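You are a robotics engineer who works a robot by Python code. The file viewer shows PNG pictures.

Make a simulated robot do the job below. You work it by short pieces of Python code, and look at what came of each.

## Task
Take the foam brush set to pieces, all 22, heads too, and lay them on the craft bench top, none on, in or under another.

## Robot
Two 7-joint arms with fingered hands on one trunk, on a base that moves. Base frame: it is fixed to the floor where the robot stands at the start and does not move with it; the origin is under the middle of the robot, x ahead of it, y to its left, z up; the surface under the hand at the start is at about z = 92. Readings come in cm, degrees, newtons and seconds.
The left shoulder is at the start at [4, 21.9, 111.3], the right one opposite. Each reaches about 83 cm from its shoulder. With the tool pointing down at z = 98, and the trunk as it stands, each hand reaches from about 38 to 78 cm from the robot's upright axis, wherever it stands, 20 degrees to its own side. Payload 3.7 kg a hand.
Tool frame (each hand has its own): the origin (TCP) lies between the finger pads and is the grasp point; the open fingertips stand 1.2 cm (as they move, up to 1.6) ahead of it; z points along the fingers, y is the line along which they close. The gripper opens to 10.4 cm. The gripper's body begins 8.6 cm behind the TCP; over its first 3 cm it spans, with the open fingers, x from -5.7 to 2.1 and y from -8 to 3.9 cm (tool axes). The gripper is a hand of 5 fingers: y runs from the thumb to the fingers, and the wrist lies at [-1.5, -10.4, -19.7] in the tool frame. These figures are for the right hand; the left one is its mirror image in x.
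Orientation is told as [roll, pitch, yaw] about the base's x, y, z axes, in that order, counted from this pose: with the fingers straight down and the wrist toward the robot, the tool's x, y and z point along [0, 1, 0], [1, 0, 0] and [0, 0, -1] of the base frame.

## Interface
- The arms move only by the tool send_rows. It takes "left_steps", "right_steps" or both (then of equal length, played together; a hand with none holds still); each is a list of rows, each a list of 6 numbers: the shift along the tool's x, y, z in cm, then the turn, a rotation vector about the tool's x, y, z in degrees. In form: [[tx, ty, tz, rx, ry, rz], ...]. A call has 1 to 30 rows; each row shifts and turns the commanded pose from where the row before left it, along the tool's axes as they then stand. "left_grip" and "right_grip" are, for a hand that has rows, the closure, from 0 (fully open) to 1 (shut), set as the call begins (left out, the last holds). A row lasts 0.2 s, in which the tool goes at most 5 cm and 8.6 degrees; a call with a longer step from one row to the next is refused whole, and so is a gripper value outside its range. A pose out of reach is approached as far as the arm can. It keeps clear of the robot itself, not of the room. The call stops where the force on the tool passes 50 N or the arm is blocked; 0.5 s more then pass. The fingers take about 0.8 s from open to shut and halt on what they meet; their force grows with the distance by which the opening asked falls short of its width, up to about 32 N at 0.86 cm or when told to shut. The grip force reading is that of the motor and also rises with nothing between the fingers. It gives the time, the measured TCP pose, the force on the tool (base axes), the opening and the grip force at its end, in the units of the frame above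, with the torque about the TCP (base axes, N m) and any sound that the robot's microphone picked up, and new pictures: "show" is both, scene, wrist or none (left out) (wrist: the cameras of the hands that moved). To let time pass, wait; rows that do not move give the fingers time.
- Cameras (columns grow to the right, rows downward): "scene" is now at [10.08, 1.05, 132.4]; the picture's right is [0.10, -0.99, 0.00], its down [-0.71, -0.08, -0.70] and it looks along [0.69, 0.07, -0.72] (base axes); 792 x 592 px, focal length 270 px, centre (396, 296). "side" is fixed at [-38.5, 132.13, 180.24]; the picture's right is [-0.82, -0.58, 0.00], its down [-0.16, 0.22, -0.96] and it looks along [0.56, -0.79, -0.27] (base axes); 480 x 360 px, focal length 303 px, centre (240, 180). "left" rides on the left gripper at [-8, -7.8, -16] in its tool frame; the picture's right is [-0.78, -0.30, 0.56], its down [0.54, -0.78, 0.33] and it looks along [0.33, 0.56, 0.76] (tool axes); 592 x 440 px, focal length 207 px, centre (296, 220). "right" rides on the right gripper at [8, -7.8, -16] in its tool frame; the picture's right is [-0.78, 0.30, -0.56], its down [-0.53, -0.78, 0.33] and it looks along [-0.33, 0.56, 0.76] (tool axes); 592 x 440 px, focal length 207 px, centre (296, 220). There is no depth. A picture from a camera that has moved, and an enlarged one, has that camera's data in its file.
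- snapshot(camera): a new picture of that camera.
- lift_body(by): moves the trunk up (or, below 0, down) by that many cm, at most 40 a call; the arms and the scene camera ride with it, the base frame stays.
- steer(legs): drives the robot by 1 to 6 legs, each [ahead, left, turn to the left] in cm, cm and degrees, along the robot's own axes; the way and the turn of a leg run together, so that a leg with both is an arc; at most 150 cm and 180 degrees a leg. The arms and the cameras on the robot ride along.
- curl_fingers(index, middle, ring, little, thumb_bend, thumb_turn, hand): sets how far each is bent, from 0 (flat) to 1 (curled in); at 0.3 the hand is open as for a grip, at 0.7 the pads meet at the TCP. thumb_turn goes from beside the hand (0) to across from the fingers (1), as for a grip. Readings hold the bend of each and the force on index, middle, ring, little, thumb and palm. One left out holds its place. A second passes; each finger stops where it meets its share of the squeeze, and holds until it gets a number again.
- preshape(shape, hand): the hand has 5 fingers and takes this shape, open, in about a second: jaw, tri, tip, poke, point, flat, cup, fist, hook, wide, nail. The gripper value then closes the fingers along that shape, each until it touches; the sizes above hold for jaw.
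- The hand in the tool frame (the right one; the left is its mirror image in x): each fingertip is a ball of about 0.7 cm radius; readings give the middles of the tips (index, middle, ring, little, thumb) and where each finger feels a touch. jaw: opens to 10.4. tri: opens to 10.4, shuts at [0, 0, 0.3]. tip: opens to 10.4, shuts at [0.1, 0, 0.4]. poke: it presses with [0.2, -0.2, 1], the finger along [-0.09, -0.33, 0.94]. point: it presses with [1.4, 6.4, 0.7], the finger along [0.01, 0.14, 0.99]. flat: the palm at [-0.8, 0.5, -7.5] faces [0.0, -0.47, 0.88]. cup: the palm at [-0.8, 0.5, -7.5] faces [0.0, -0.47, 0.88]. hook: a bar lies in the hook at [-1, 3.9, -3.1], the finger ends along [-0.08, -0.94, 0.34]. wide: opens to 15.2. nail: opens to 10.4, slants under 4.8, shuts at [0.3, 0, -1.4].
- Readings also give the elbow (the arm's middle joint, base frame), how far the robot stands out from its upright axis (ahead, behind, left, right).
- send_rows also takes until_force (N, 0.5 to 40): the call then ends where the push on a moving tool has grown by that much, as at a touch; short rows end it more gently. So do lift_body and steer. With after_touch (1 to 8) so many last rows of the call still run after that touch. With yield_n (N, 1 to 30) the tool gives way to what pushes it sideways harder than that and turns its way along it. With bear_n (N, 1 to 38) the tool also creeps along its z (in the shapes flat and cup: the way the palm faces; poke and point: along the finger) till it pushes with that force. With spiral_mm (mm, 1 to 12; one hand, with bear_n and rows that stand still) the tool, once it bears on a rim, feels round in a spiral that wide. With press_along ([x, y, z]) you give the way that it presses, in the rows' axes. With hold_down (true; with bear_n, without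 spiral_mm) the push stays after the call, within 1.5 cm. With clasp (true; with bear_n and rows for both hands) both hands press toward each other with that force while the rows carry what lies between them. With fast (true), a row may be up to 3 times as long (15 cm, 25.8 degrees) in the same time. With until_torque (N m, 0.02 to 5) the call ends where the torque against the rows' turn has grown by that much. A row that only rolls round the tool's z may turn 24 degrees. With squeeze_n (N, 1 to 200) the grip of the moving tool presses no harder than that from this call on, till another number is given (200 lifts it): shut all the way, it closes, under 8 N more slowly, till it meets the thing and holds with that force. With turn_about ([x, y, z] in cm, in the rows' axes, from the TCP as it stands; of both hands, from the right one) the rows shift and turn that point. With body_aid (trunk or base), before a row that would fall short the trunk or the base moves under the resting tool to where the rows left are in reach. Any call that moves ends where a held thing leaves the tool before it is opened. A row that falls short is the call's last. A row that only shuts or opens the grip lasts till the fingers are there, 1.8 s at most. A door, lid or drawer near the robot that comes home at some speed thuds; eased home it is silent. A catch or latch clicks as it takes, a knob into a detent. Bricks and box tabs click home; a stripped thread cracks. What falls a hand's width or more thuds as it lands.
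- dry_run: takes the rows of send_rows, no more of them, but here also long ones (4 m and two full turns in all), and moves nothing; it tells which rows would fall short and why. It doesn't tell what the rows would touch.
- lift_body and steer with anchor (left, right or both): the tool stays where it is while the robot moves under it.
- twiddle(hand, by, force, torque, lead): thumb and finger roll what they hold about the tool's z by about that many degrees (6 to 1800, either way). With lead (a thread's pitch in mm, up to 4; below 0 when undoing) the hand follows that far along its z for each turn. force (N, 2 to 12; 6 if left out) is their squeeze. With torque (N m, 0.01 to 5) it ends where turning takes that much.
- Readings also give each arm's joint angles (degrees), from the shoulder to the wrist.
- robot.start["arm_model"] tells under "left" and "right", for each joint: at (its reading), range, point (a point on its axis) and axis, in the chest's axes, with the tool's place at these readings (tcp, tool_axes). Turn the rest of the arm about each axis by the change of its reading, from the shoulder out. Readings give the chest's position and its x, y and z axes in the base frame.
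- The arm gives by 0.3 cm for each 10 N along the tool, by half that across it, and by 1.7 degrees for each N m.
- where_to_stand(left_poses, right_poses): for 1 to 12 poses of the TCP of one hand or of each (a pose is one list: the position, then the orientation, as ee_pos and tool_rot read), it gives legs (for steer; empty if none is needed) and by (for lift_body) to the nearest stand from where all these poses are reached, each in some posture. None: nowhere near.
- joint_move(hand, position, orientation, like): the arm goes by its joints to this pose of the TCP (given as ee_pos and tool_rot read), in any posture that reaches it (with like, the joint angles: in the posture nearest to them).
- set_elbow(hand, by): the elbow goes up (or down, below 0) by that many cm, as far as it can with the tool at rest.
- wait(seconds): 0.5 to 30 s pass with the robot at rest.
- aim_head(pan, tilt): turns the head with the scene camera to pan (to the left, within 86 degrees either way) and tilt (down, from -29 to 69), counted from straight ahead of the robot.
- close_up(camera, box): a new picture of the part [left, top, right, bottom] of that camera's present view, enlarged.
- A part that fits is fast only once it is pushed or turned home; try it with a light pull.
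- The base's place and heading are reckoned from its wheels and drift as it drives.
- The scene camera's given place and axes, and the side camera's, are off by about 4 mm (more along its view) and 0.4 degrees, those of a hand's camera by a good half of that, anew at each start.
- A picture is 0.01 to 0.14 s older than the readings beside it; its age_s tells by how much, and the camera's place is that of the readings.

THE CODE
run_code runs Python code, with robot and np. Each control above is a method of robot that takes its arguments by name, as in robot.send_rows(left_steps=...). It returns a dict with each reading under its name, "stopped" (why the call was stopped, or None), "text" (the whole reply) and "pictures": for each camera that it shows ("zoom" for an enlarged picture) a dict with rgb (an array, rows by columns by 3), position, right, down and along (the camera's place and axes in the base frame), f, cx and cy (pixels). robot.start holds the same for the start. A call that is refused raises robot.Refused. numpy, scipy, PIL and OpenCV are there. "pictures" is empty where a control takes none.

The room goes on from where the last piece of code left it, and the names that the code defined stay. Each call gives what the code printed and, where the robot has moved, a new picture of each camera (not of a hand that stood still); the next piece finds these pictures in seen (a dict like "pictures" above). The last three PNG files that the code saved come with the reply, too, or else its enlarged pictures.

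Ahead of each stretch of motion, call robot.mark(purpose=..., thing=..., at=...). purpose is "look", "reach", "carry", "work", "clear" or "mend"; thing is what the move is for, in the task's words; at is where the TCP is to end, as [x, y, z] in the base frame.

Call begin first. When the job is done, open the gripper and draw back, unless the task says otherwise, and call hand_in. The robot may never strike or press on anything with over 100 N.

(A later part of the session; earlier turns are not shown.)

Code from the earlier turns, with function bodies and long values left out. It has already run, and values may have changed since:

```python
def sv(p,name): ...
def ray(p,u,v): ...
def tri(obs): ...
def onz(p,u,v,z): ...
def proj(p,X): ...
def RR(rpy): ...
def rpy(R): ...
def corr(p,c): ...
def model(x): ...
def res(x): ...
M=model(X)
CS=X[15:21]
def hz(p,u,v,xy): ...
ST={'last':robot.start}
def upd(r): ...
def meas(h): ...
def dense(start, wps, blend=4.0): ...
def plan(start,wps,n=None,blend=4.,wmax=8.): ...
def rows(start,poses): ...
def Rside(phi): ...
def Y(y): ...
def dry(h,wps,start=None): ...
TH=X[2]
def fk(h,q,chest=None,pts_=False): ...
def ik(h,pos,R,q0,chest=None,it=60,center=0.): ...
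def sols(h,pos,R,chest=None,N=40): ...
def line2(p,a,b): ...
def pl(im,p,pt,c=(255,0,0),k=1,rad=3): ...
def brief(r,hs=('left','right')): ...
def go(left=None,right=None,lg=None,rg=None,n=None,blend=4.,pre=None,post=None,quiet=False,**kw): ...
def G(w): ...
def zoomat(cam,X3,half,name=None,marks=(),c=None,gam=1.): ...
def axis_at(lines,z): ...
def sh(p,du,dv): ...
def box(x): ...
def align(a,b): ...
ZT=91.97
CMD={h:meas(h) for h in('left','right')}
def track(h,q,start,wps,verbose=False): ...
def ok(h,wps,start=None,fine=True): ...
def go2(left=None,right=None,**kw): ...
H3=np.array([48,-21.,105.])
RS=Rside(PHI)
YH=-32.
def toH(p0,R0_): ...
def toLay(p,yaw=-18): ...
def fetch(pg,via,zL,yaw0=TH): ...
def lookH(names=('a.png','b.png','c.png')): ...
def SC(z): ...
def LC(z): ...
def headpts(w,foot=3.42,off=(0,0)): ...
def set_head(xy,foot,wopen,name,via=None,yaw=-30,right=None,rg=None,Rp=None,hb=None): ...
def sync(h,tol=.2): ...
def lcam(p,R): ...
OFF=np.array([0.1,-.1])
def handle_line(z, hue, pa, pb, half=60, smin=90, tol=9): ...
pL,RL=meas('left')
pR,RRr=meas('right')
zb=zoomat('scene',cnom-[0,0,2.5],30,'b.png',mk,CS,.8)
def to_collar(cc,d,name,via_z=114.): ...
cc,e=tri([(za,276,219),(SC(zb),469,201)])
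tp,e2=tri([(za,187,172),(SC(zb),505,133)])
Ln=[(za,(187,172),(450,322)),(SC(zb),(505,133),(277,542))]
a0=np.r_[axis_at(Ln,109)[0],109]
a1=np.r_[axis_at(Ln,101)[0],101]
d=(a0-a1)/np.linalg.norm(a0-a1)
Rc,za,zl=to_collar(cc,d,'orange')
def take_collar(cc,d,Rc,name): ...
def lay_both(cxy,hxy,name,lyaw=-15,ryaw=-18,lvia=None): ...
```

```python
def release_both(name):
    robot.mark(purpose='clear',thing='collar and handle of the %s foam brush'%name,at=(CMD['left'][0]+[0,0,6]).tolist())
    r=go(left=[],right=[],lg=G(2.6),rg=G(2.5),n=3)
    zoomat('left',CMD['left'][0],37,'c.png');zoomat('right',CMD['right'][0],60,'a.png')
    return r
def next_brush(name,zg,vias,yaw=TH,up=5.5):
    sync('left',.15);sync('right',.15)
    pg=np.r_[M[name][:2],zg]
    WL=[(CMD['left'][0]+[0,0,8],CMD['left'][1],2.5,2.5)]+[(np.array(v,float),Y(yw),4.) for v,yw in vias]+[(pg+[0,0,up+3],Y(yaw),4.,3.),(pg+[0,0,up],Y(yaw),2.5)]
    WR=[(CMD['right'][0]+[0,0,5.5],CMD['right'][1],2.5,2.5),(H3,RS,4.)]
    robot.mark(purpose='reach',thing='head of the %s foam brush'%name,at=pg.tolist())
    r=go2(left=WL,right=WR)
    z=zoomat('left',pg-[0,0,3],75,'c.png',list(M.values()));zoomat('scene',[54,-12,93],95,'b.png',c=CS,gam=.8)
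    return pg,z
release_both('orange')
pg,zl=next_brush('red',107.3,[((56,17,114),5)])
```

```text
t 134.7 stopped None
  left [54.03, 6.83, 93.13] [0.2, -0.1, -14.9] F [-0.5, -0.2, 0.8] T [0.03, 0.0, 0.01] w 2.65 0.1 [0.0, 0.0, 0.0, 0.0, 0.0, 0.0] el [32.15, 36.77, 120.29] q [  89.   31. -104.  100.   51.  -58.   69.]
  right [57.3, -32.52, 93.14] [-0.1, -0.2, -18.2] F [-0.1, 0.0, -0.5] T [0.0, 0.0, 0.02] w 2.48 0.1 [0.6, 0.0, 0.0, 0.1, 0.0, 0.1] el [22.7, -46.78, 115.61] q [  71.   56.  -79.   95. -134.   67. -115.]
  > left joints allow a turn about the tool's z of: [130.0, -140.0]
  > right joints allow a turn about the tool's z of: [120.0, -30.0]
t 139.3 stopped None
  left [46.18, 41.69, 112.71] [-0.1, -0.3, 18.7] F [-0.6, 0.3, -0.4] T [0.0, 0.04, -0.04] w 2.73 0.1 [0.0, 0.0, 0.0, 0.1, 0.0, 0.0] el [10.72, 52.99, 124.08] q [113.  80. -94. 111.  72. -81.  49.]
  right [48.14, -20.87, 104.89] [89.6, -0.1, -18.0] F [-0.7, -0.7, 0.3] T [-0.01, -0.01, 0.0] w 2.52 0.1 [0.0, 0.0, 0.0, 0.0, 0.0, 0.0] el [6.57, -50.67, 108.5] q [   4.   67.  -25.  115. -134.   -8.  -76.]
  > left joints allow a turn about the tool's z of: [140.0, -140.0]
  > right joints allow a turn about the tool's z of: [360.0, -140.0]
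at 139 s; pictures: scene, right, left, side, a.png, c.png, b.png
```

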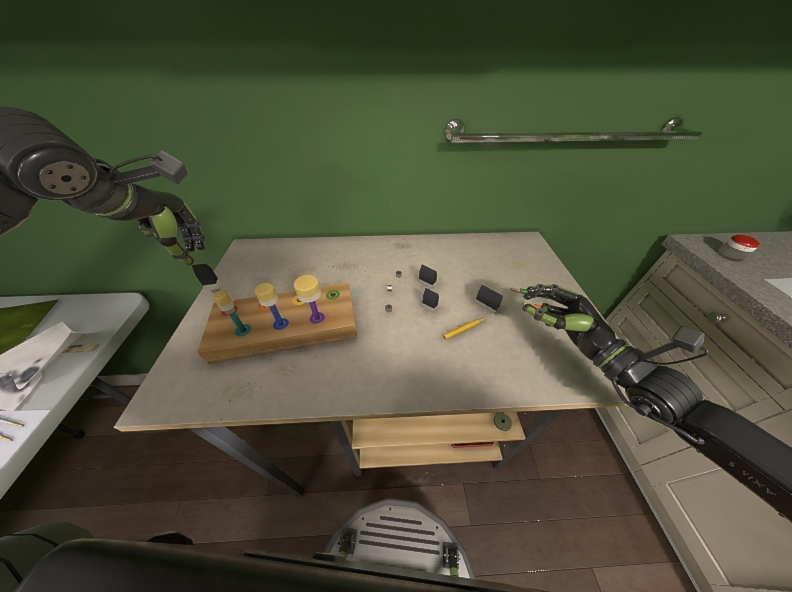

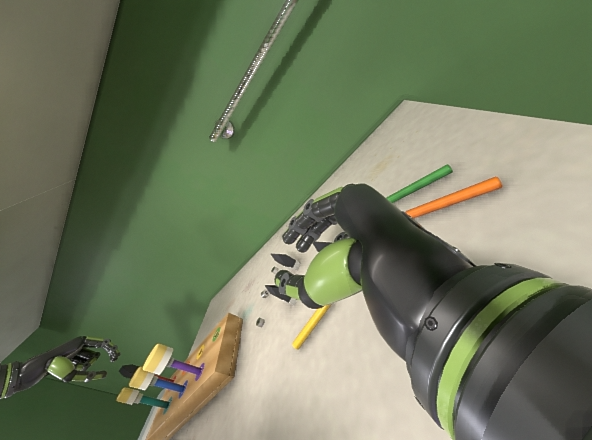

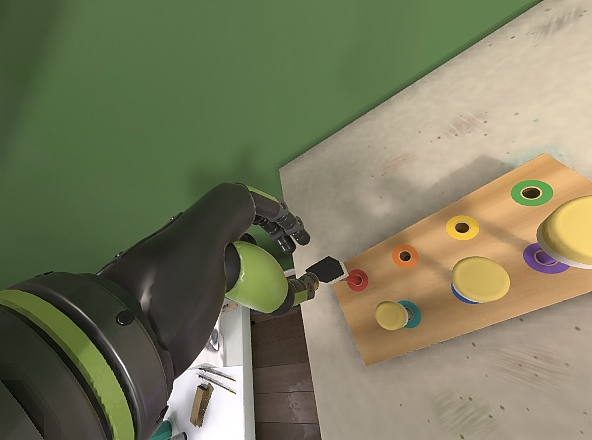

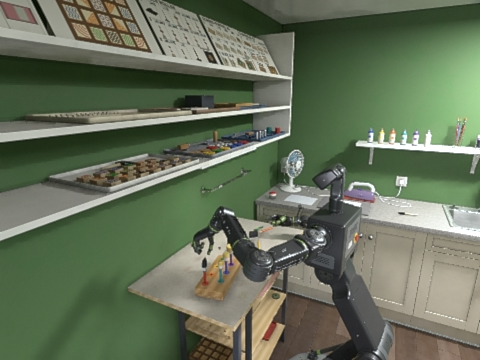

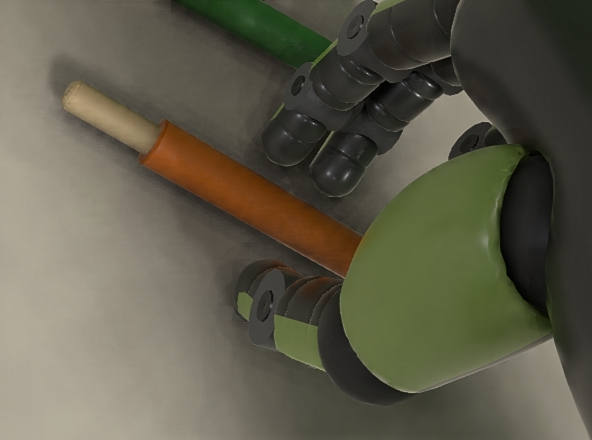

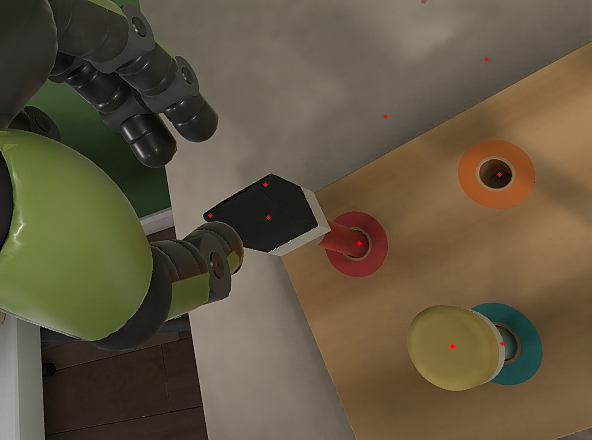

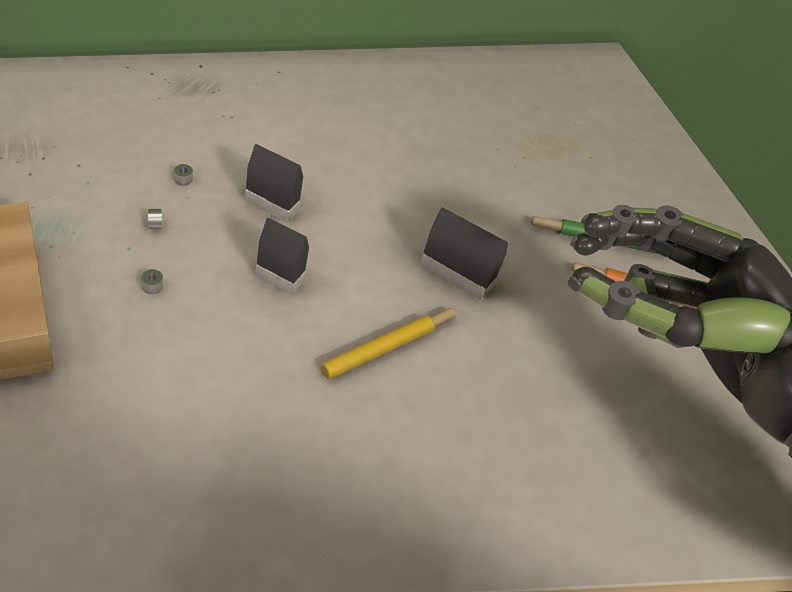

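```python
ZH=.24
def grab_fetch(name,pg,vias,zL,wopen,yaw=TH,sq=18):
    CMD['left']=(meas('left')[0],CMD['left'][1])
    r=go(left=[(pg,Y(yaw),1.5)],lg=G(wopen),quiet=True)
    r=go(left=[],lg=1.,squeeze_n=sq,n=3);print(r.get('left_touch'))
    t=r.get('left_touch');assert t and t[0] and t[1] and t[4]
    zoomat('left',pg-[0,0,1.5],50,'d.png')
    pR,RRr=meas('right');CMD['left']=(meas('left')[0],CMD['left'][1]);pg2=np.r_[CMD['left'][0][:2],pg[2]]
    tg=pR+RRr@[0,-.02,ZH];Lh=np.r_[tg[:2],zL]-Y(YH)@np.r_[OFF,0]
    WL=[(pg2+[0,0,6.6],Y(yaw),2.,1.5)]+[(np.r_[v,zL+.5],Y(yw),4.2) for v,yw in vias]+[(Lh+RS[:,2]*7+[0,0,.3],Y(YH),4.5),(Lh,Y(YH),2.5)]
    robot.mark(purpose='carry',thing='%s foam brush'%name,at=Lh.tolist())
    r=go2(left=WL,right=[],rg=G(3.2))
    return Lh
def measure_handle(hue,smin=(90,110,90),tol=9,use=(0,1,2)):
    za,zb,zl=lookH();pR,RRr=meas('right')
    cams=(sh(za,-7,3),sh(zb,8,10),sh(zl,5,8));segs=((3.3,-1.2),(2.6,.0),(1.0,-3.2));halves=(38,50,55);Ln=[]
    for i in use:
        c=cams[i];a,b=[proj(c,pR+RRr@[k,-.05,ZH]) for k in segs[i]]
        L=handle_line(c,hue,a,b,halves[i],smin[i],tol);Ln.append((c,L[0],L[1]));print('  cam',i,'width',L[2],'n',L[3])
    o=[RRr.T@(np.r_[axis_at(Ln,z)[0],z]-pR) for z in(pR[2],pR[2]+4)];print('handle in right tool',o,'res',axis_at(Ln,pR[2])[1])
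    return o[0]
LH=grab_fetch('red',pg,[((55,18),5),((50.5,4),-12)],113.6,3.4)
hT=measure_handle(0,tol=7)
```

```text
t 142.4 stopped None
  left [46.39, 41.79, 107.41] [-0.1, -0.3, 18.7] F [-0.6, 0.1, -0.1] T [0.03, -0.03, 0.02] w 1.39 17.8 [9.0, 7.0, 0.0, 0.0, 15.8, 0.0] el [9.85, 53.01, 123.09] q [106.  82. -97. 114.  67. -74.  52.]
  > left joints allow a turn about the tool's z of: [190.0, -140.0]
[[-0.83, 0.82, 0.38], [0.95, 0.87, 0.3], None, None, [0.0, -1.09, 0.22]]
t 147.6 stopped None
  left [48.13, -20.79, 113.37] [0.2, -0.3, -31.8] F [-1.2, 0.2, 0.5] T [0.03, 0.0, -0.02] w 1.33 17.5 [8.6, 6.8, 0.1, 0.1, 15.4, 0.0] el [33.66, 14.72, 130.83] q [108.  -9. -89.  72.  78. -70.  54.]
  right [47.97, -20.96, 104.84] [89.6, -0.2, -18.0] F [0.0, 0.3, 0.1] T [-0.01, 0.01, 0.03] w 3.18 0.1 [0.0, 0.1, 0.0, 0.1, 0.0, 0.1] el [6.39, -50.78, 108.61] q [   4.   67.  -25.  115. -134.   -7.  -77.]
  > left joints allow a turn about the tool's z of: [80.0, -30.0]
  > right joints allow a turn about the tool's z of: [360.0, -140.0]
  cam 0 width 38.0 n 24
  cam 1 width 60.0 n 25
  cam 2 width 58.0 n 22
handle in right tool [array([0.  , 0.16, 0.46]), array([4.  , 0.17, 0.28])] res [ 0.07  0.06 -0.1 ]
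at 148 s; pictures: scene, right, left, side, a.png, b.png, c.png
```

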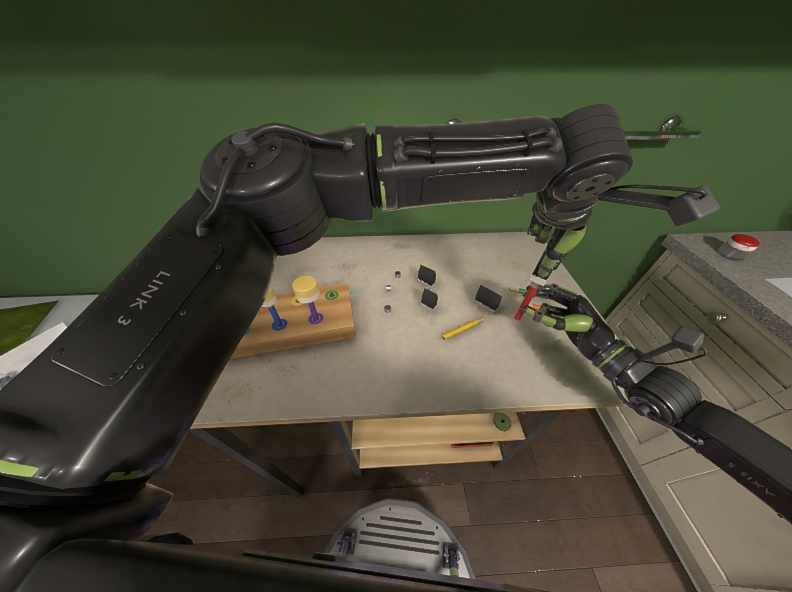

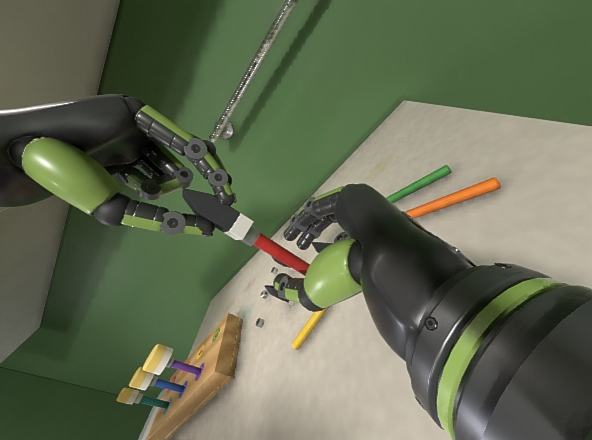

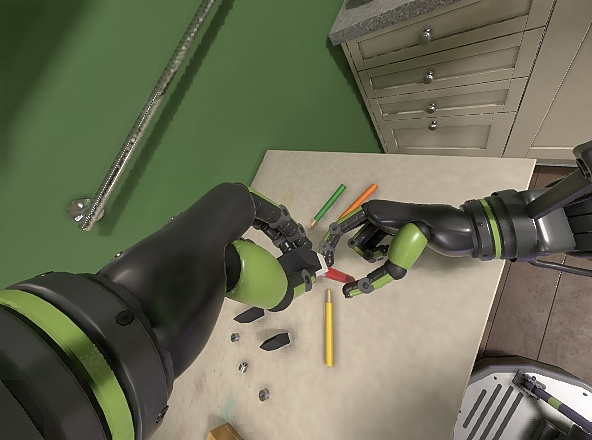

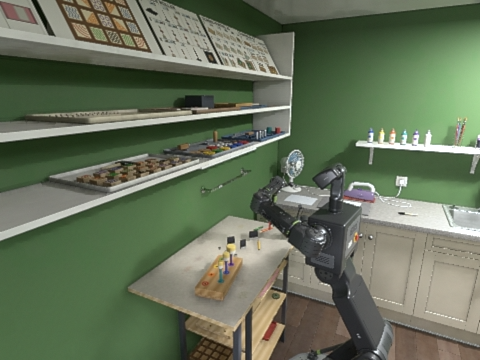

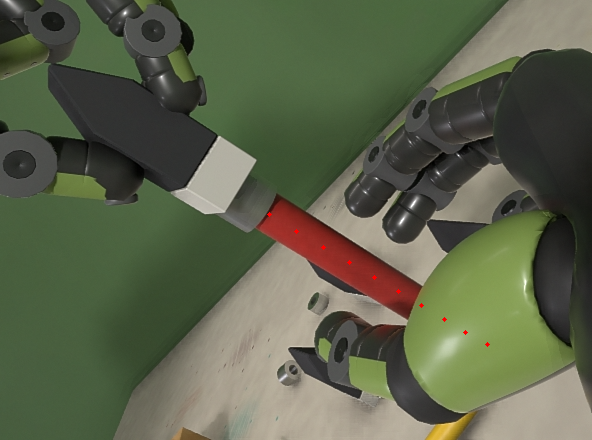

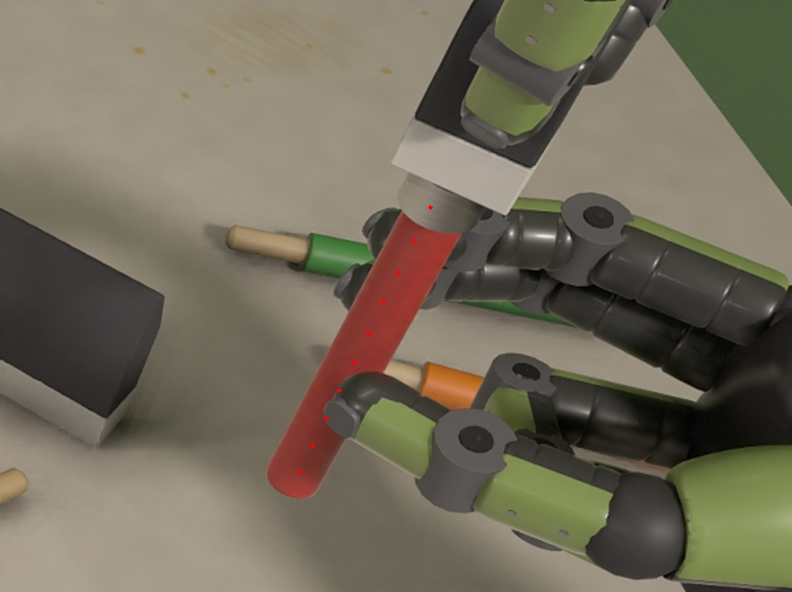

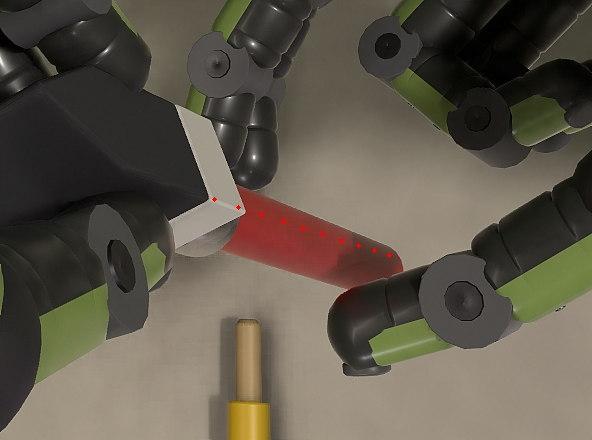

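```python
def hold(hT,name,zt=.2):
    pR,RRr=meas('right');dl=np.array([0,hT[1]+.05,hT[2]-zt]);print('shift',dl)
    robot.mark(purpose='reach',thing='handle of the %s foam brush'%name,at=(pR+RRr@dl).tolist())
    if np.linalg.norm(dl)>.12: r=go(right=[(CMD['right'][0]+RRr@dl,CMD['right'][1])],n=2,quiet=True);print('moved',RRr.T@(meas('right')[0]-pR))
    r=go(right=[],rg=1.,squeeze_n=9,n=3);t=r.get('right_touch');print(t,r['right_fingertips'])
    return t
def centred(t,lo=.12,hi=.42): return bool(t and t[0] and t[1] and t[4] and lo<=(t[0][2]+t[1][2]+2*t[4][2])/4<=hi)
t=hold(hT,'red')
if centred(t):
    r=go(right=[],rg=1.,squeeze_n=20,n=2);t=r.get('right_touch');print(t,centred(t))
za,zb,zl=lookH()
```

```text
shift [0.   0.21 0.26]
moved [0.13 0.29 0.22]
t 150.7 stopped None
  right [48.29, -20.84, 104.98] [89.7, -0.2, -17.8] F [0.8, 0.2, -0.5] T [0.0, 0.02, -0.01] w 0.67 8.8 [3.9, 4.7, 0.1, 0.0, 9.0, 0.0] el [6.87, -50.56, 108.17] q [   5.   66.  -26.  115. -134.   -7.  -77.]
  > right joints allow a turn about the tool's z of: [360.0, -140.0]
[[0.91, 0.51, 0.44], [-0.97, 0.51, 0.39], None, None, [0.01, -0.78, 0.31]] [[0.94, 1.03, 0.39], [-0.87, 1.03, 0.39], [-2.49, -0.59, -6.34], [-3.64, -0.8, -6.85], [-0.04, -1.27, 0.29]]
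t 151.5 stopped None
  right [48.29, -20.84, 104.94] [89.5, -0.3, -18.1] F [0.0, -0.4, -0.1] T [0.03, 0.05, 0.02] w 0.5 20.4 [8.9, 11.2, 0.0, 0.0, 19.9, 0.0] el [6.87, -50.56, 108.17] q [   5.   66.  -26.  115. -134.   -7.  -77.]
  > right joints allow a turn about the tool's z of: [360.0, -140.0]
[[0.96, 0.5, 0.3], [-0.62, 0.43, 0.4], None, None, [0.01, -0.83, 0.31]] True
at 151 s; pictures: scene, right, side, a.png, b.png, c.png
```

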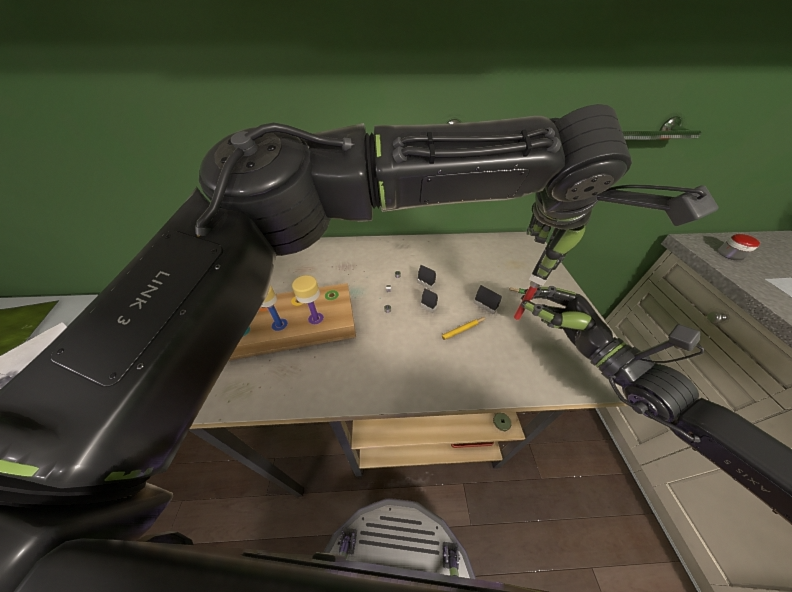

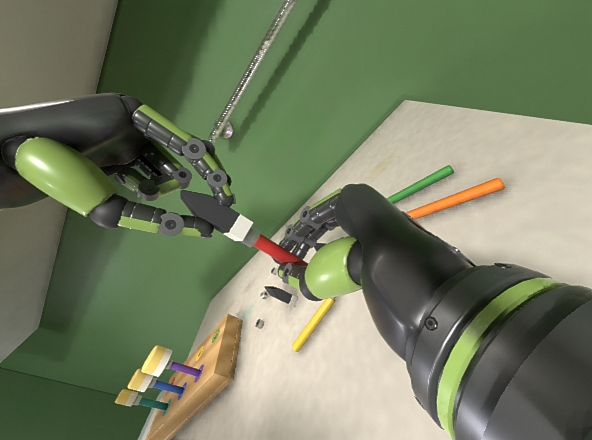

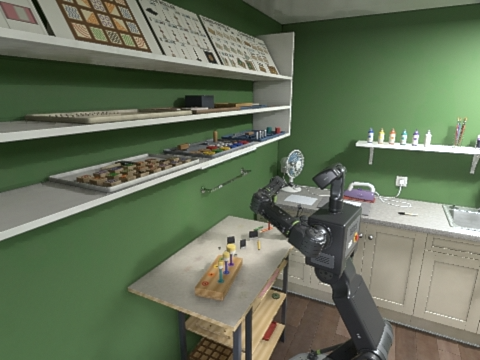

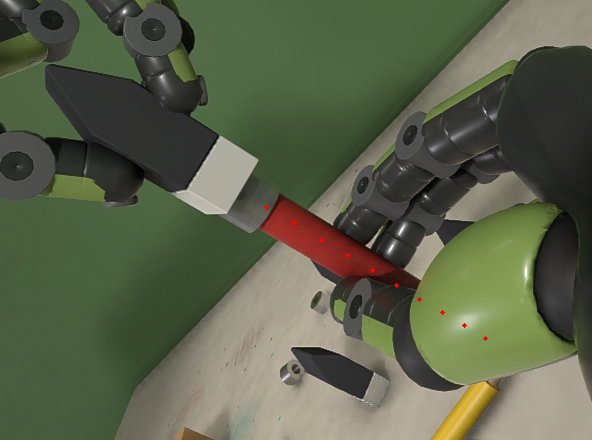

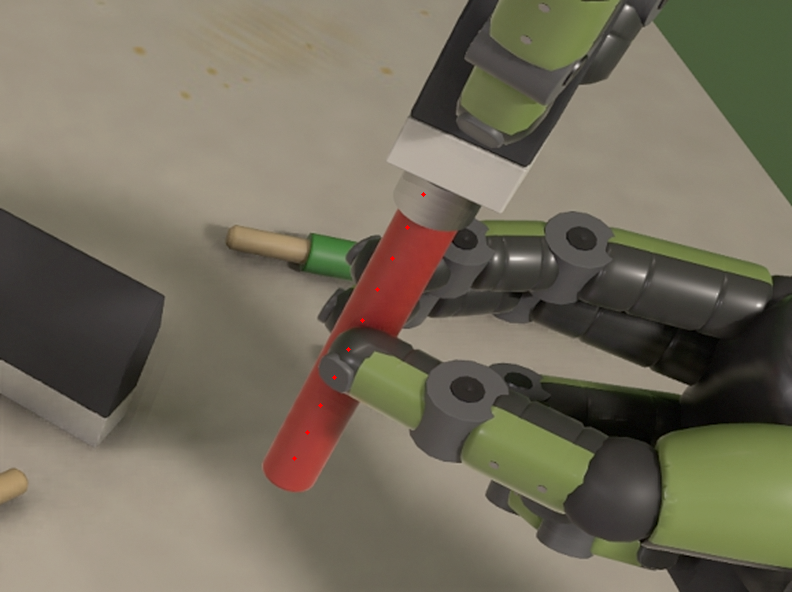

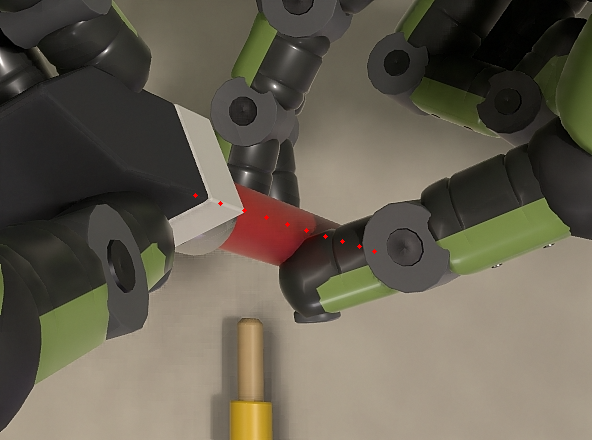

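```python
def pull(name,w=3.4,foot=3.25):
    p0,Rl=CMD['left']
    robot.mark(purpose='work',thing='head of the %s foam brush'%name,at=(p0+[0,0,3.2]).tolist())
    r=go(left=[(p0+[0,0,1.1],Rl,.4)],until_force=15);t=r.get('right_touch');print(t,r['right_finger forces'],r['right_grip_width'])
    assert centred(t,.05,.5) and min(r['right_finger forces'][:2])>3,'hold moved'
    r=go(left=[(p0+[0,0,3.2],Rl,.4)],until_force=10);t=r.get('right_touch');print(t,r['right_finger forces'],r['right_grip_width'],r.get('left_touch'))
    global pL,RL
    pL,RL=meas('left');mk=headpts(w,foot) if w else [pL+RL@[0,0,foot]]
    return zoomat('right',H3+[0,0,6],80,'a.png',mk),zoomat('scene',H3+[0,0,3.5],40,'b.png',mk,c=CS,gam=.8)
za,zb=pull('red',2.4)
```

```text
!! left off by [ 0.05 -0.09 -0.44]
t 152.8 stopped None
  left [48.28, -20.85, 114.26] [0.3, -0.3, -31.8] F [-0.1, 0.7, -7.0] T [0.01, -0.02, -0.01] w 1.26 18.1 [8.3, 6.9, 0.0, 0.1, 15.0, 0.0] el [33.32, 14.57, 131.29] q [109. -10. -90.  71.  79. -70.  53.]
  > left joints allow a turn about the tool's z of: [70.0, -30.0]
[[0.92, 0.45, 0.45], [-0.69, 0.54, 0.3], None, None, [0.26, -0.82, 0.3]] [9.4, 10.1, 0.0, 0.1, 19.5, 0.0] 0.46
t 154.5 stopped None
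  left [48.15, -20.92, 116.63] [0.3, -0.3, -31.8] F [-0.2, 0.5, 1.0] T [0.03, -0.01, 0.02] w 1.26 17.9 [8.9, 7.0, 0.1, 0.0, 16.0, 0.0] el [32.8, 14.53, 132.7] q [111. -10. -87.  68.  81. -72.  51.]
  > left joints allow a turn about the tool's z of: [70.0, -30.0]
  > heard: pop
[[0.9, 0.48, 0.43], [-0.62, 0.48, 0.37], None, None, [0.11, -0.84, 0.33]] [8.9, 11.2, 0.1, 0.0, 20.1, 0.0] 0.45 [[-0.9, 0.7, 0.35], [0.97, 0.88, 0.24], None, None, [0.05, -1.01, 0.3]]
at 155 s; pictures: scene, left, side, a.png, b.png
```

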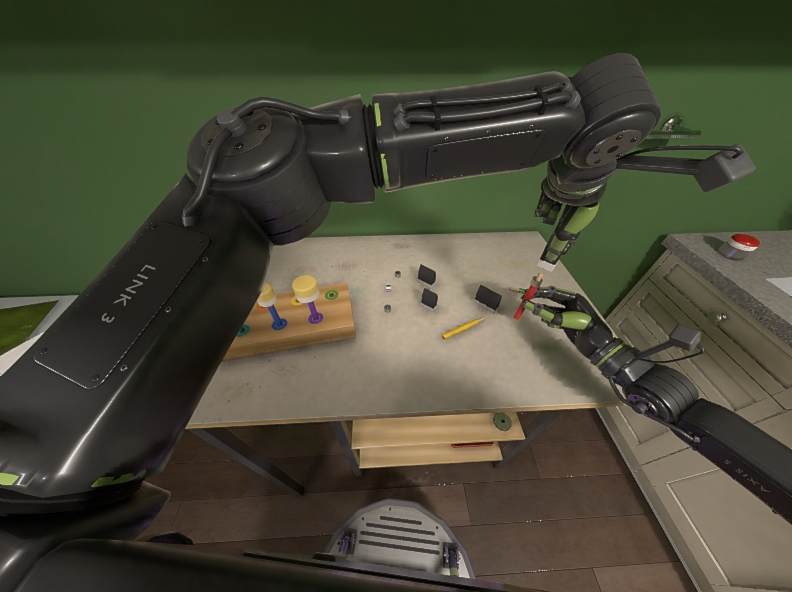

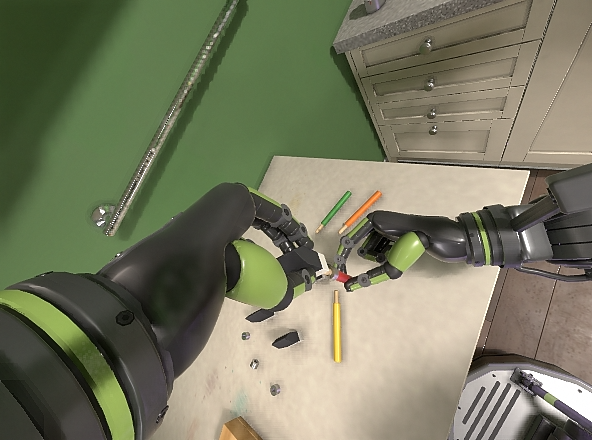

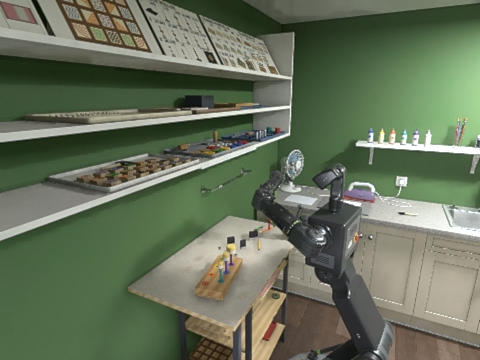

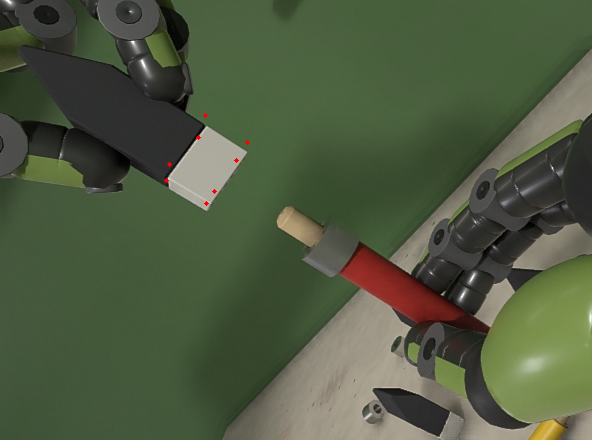

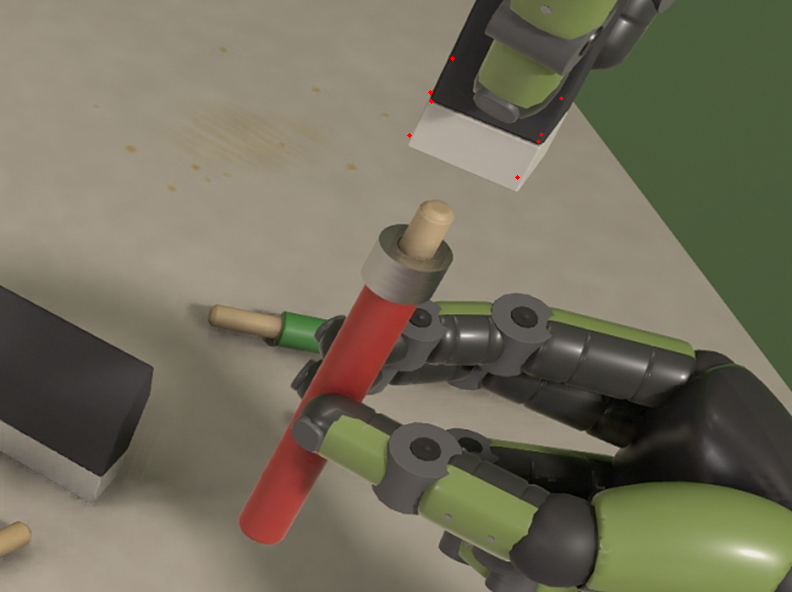

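```python
def look_collar(sp):
    r=ST['last'];print(r.get('right_touch'),r['right_finger forces'])
    pR,RRr=meas('right');cnom=pR+RRr@[4.8,-.05,.3];mk=[cnom,cnom+[0,0,1.7]]
    za=zoomat('right',cnom,45,'a.png',mk);zb=zoomat('scene',cnom-[0,0,2.5],30,'b.png',mk,CS,.8);z=zoomat('scene',sp,30,'c.png',c=CS,gam=.8)
    return za,zb
sync('left',.1)
sp=set_head((63.8,-11),3.33,3.0,'red',via=[(54,-15,116)])
za,zb=look_collar(sp)
```

```text
t 157.4 stopped None
  left [63.73, -10.97, 95.92] [-0.1, 0.3, -30.5] F [0.0, -0.5, -0.6] T [-0.06, -0.02, 0.01] w 1.26 18.0 [9.7, 6.5, 0.0, 0.0, 16.3, 0.0] el [35.23, 17.27, 119.15] q [ 86.  -5. -96.  46.  75. -50.  27.]
  > left joints allow a turn about the tool's z of: [30.0, -40.0]
t 158.8 stopped stopped in row 5 (left hand): the force on the tool changed by as much as was asked; the commanded pose now lies on the row's line, as far along as the tool got
  left [63.68, -11.07, 95.24] [-0.1, 0.3, -30.5] F [-0.3, -0.2, 1.6] T [-0.02, -0.03, -0.01] w 1.26 18.1 [9.2, 7.5, 0.1, 0.1, 16.5, 0.0] el [34.96, 16.77, 118.25] q [ 84.  -6. -92.  44.  72. -50.  26.]
  > left joints allow a turn about the tool's z of: [30.0, -40.0]
  > stopped in row 5 (left hand): the force on the tool changed by as much as was asked; the commanded pose now lies on the row's line, as far along as the tool got
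t 160.1 stopped None
  left [63.67, -11.06, 95.2] [-0.1, 0.3, -30.5] F [0.2, -0.1, 0.5] T [-0.01, 0.0, 0.04] w 3.14 0.0 [0.1, 0.1, 0.0, 0.1, 0.1, 0.1] el [35.09, 17.14, 118.42] q [ 84.  -6. -93.  44.  72. -50.  26.]
  > left joints allow a turn about the tool's z of: [30.0, -40.0]
[[0.83, 0.55, 0.39], [-0.69, 0.49, 0.37], None, None, [0.02, -0.78, 0.33]] [7.8, 11.3, 0.0, 0.0, 19.2, 0.1]
at 160 s; pictures: scene, left, side, a.png, b.png, c.png
```

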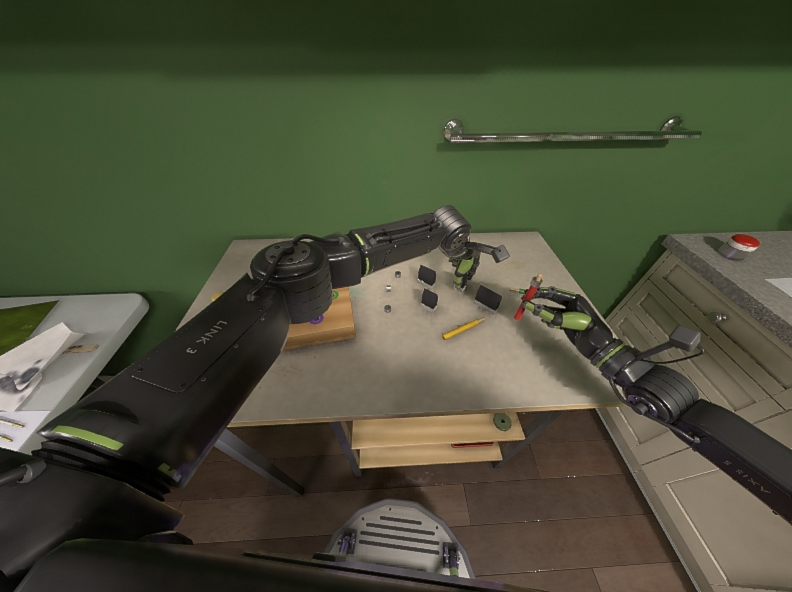

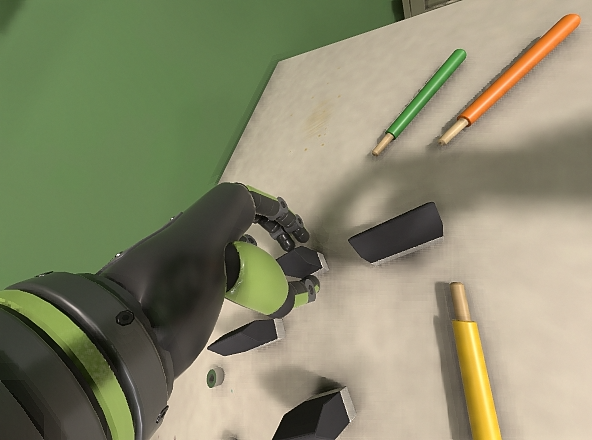

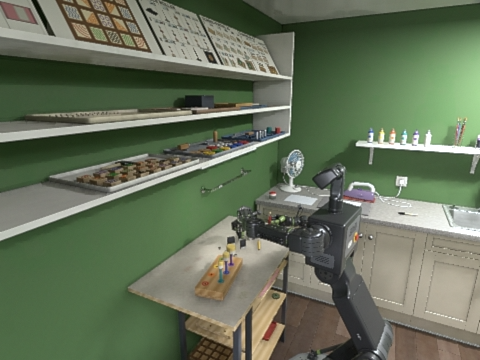

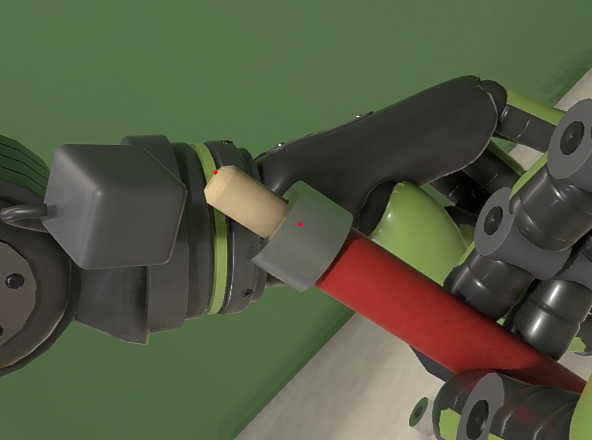

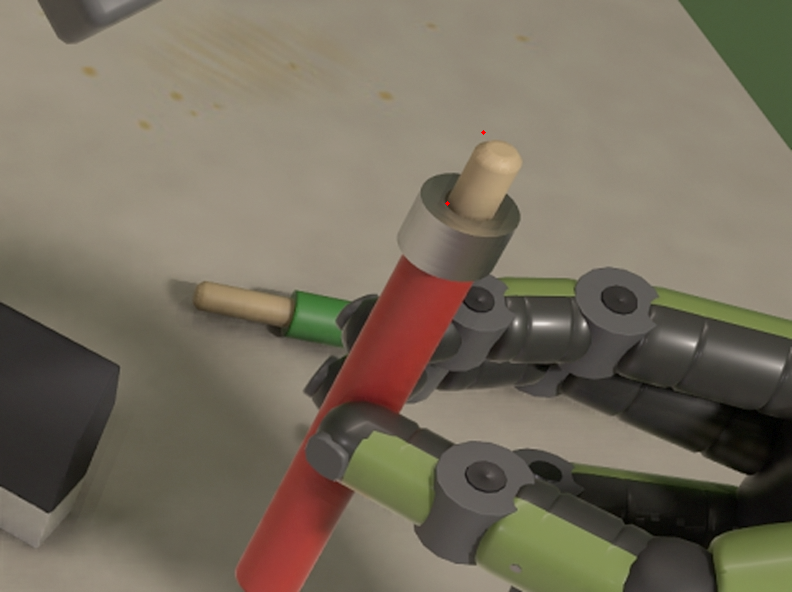

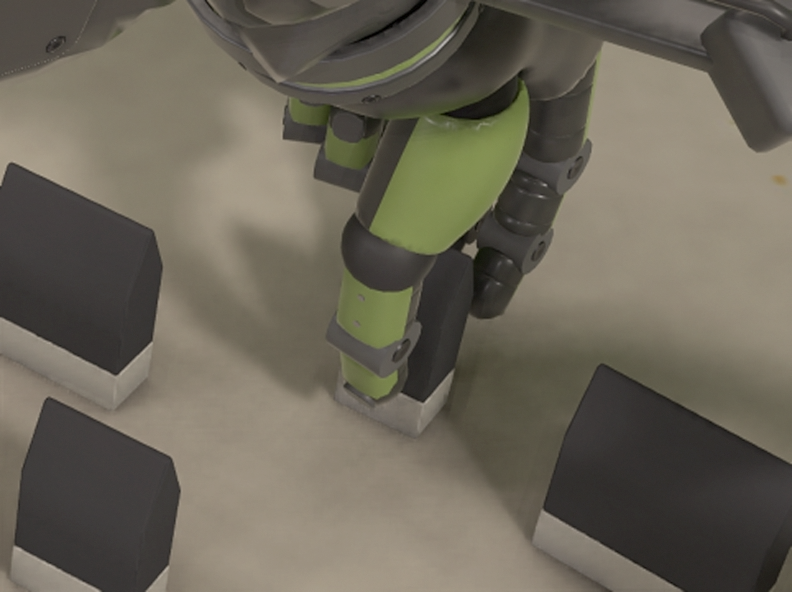

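```python
def find_collar(za,zb,cr,pr,hr,cs,ps,hs):
    cc,e=tri([(za,*cr),(SC(zb),*cs)])
    Ln=[(za,pr,hr),(SC(zb),ps,hs)]
    a0=np.r_[axis_at(Ln,109)[0],109];a1=np.r_[axis_at(Ln,101)[0],101];d=(a0-a1)/np.linalg.norm(a0-a1);pR,RRr=meas('right');print(cc,e,d,RRr.T@(cc-pR))
    return cc+Y(YH)@[.17,0,0],d
cc,d=find_collar(za,zb,(303,236),(215,182),(450,322),(459,227),(497,156),(270,582))
Rc,za,zl=to_collar(cc,d,'red')
```

```text
[ 48.18 -20.66 109.67] [0.0, 0.0] [-0.02 -0.01  1.  ] [ 4.68 -0.31  0.12]
t 163.2 stopped None
  left [48.14, -20.58, 112.68] [0.8, -0.9, -31.8] F [0.1, 0.0, -0.4] T [0.04, -0.05, -0.02] w 3.14 0.2 [0.1, 0.0, 0.0, 0.0, 0.1, 0.0] el [33.98, 15.15, 129.55] q [105.  -8. -87.  74.  73. -72.  55.]
  > left joints allow a turn about the tool's z of: [80.0, -40.0]
[[1.02, 0.53, 0.39], [-0.67, 0.47, 0.39], None, None, [0.11, -0.78, 0.32]]
at 163 s; pictures: scene, left, side, a.png, c.png
```

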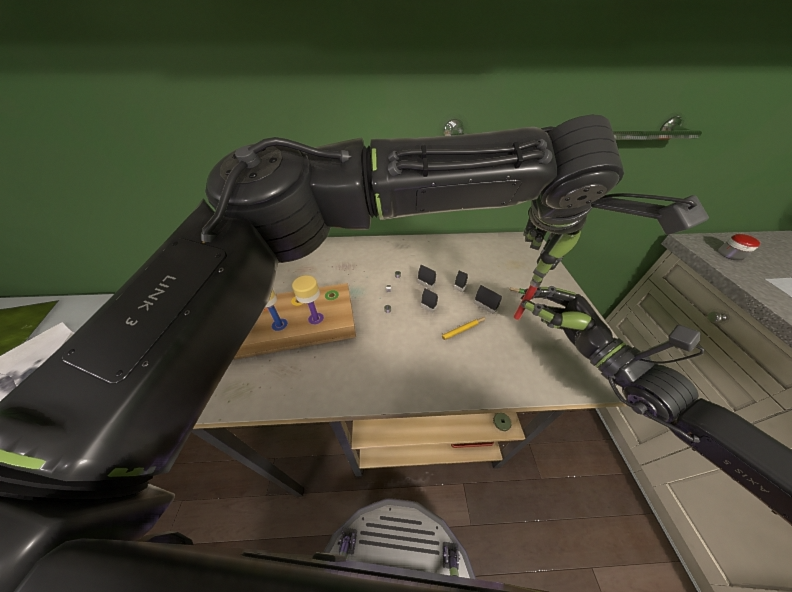

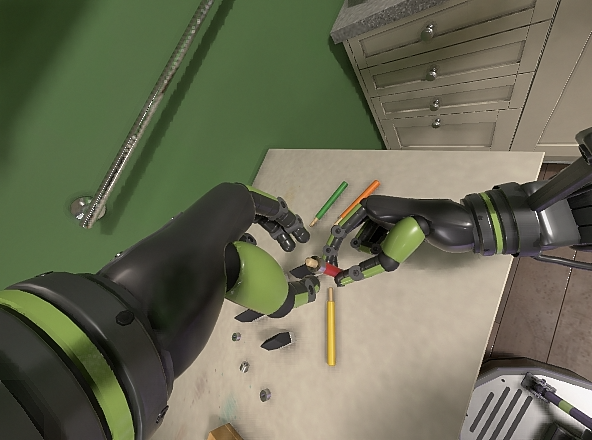

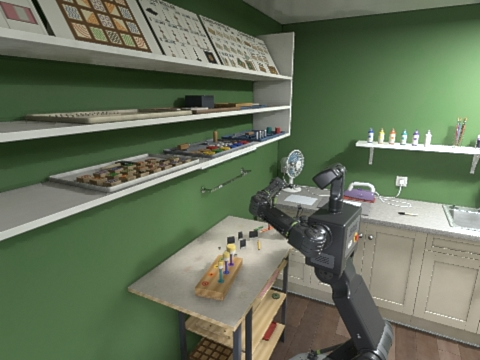

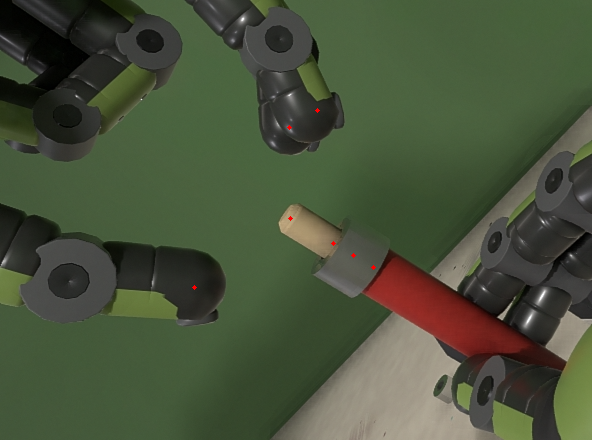

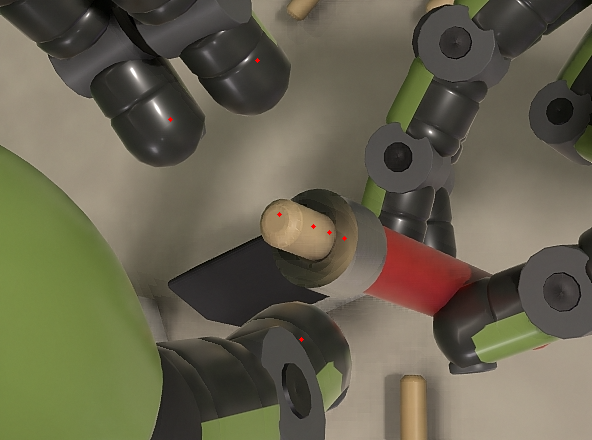

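```python
take_collar(cc,d,Rc,'red')
```

```text
t 166.1 stopped None
  left [48.27, -20.36, 110.25] [0.8, -0.9, -31.9] F [-1.0, -0.2, 0.0] T [-0.04, 0.03, 0.01] w 0.96 4.2 [1.9, 1.3, 0.1, 0.0, 2.7, 0.0] el [34.47, 15.73, 128.13] q [103.  -8. -89.  75.  71. -70.  56.]
  > left joints allow a turn about the tool's z of: [80.0, -40.0]
[[-0.59, 0.67, 0.42], [0.39, 0.56, 0.38], None, None, [0.01, -0.81, 0.32]] [[1.05, 0.55, 0.4], [-0.75, 0.45, 0.44], None, None, [0.07, -0.8, 0.34]]
t 167.9 stopped None
  left [48.27, -20.44, 113.45] [0.8, -0.9, -31.9] F [0.5, 0.9, -0.2] T [-0.01, -0.04, -0.01] w 0.85 6.4 [3.7, 2.3, 0.0, 0.1, 5.1, 0.0] el [34.04, 15.39, 130.15] q [106.  -8. -87.  73.  75. -72.  54.]
  > left joints allow a turn about the tool's z of: [80.0, -40.0]
[[-0.55, 0.71, 0.34], [0.47, 0.46, 0.4], None, None, [-0.09, -0.71, 0.33]] [[0.96, 0.78, 0.34], [-1.01, 0.81, 0.42], None, None, [-0.06, -0.54, 0.36]]
at 168 s; pictures: scene, left, side, a.png, b.png, c.png
```

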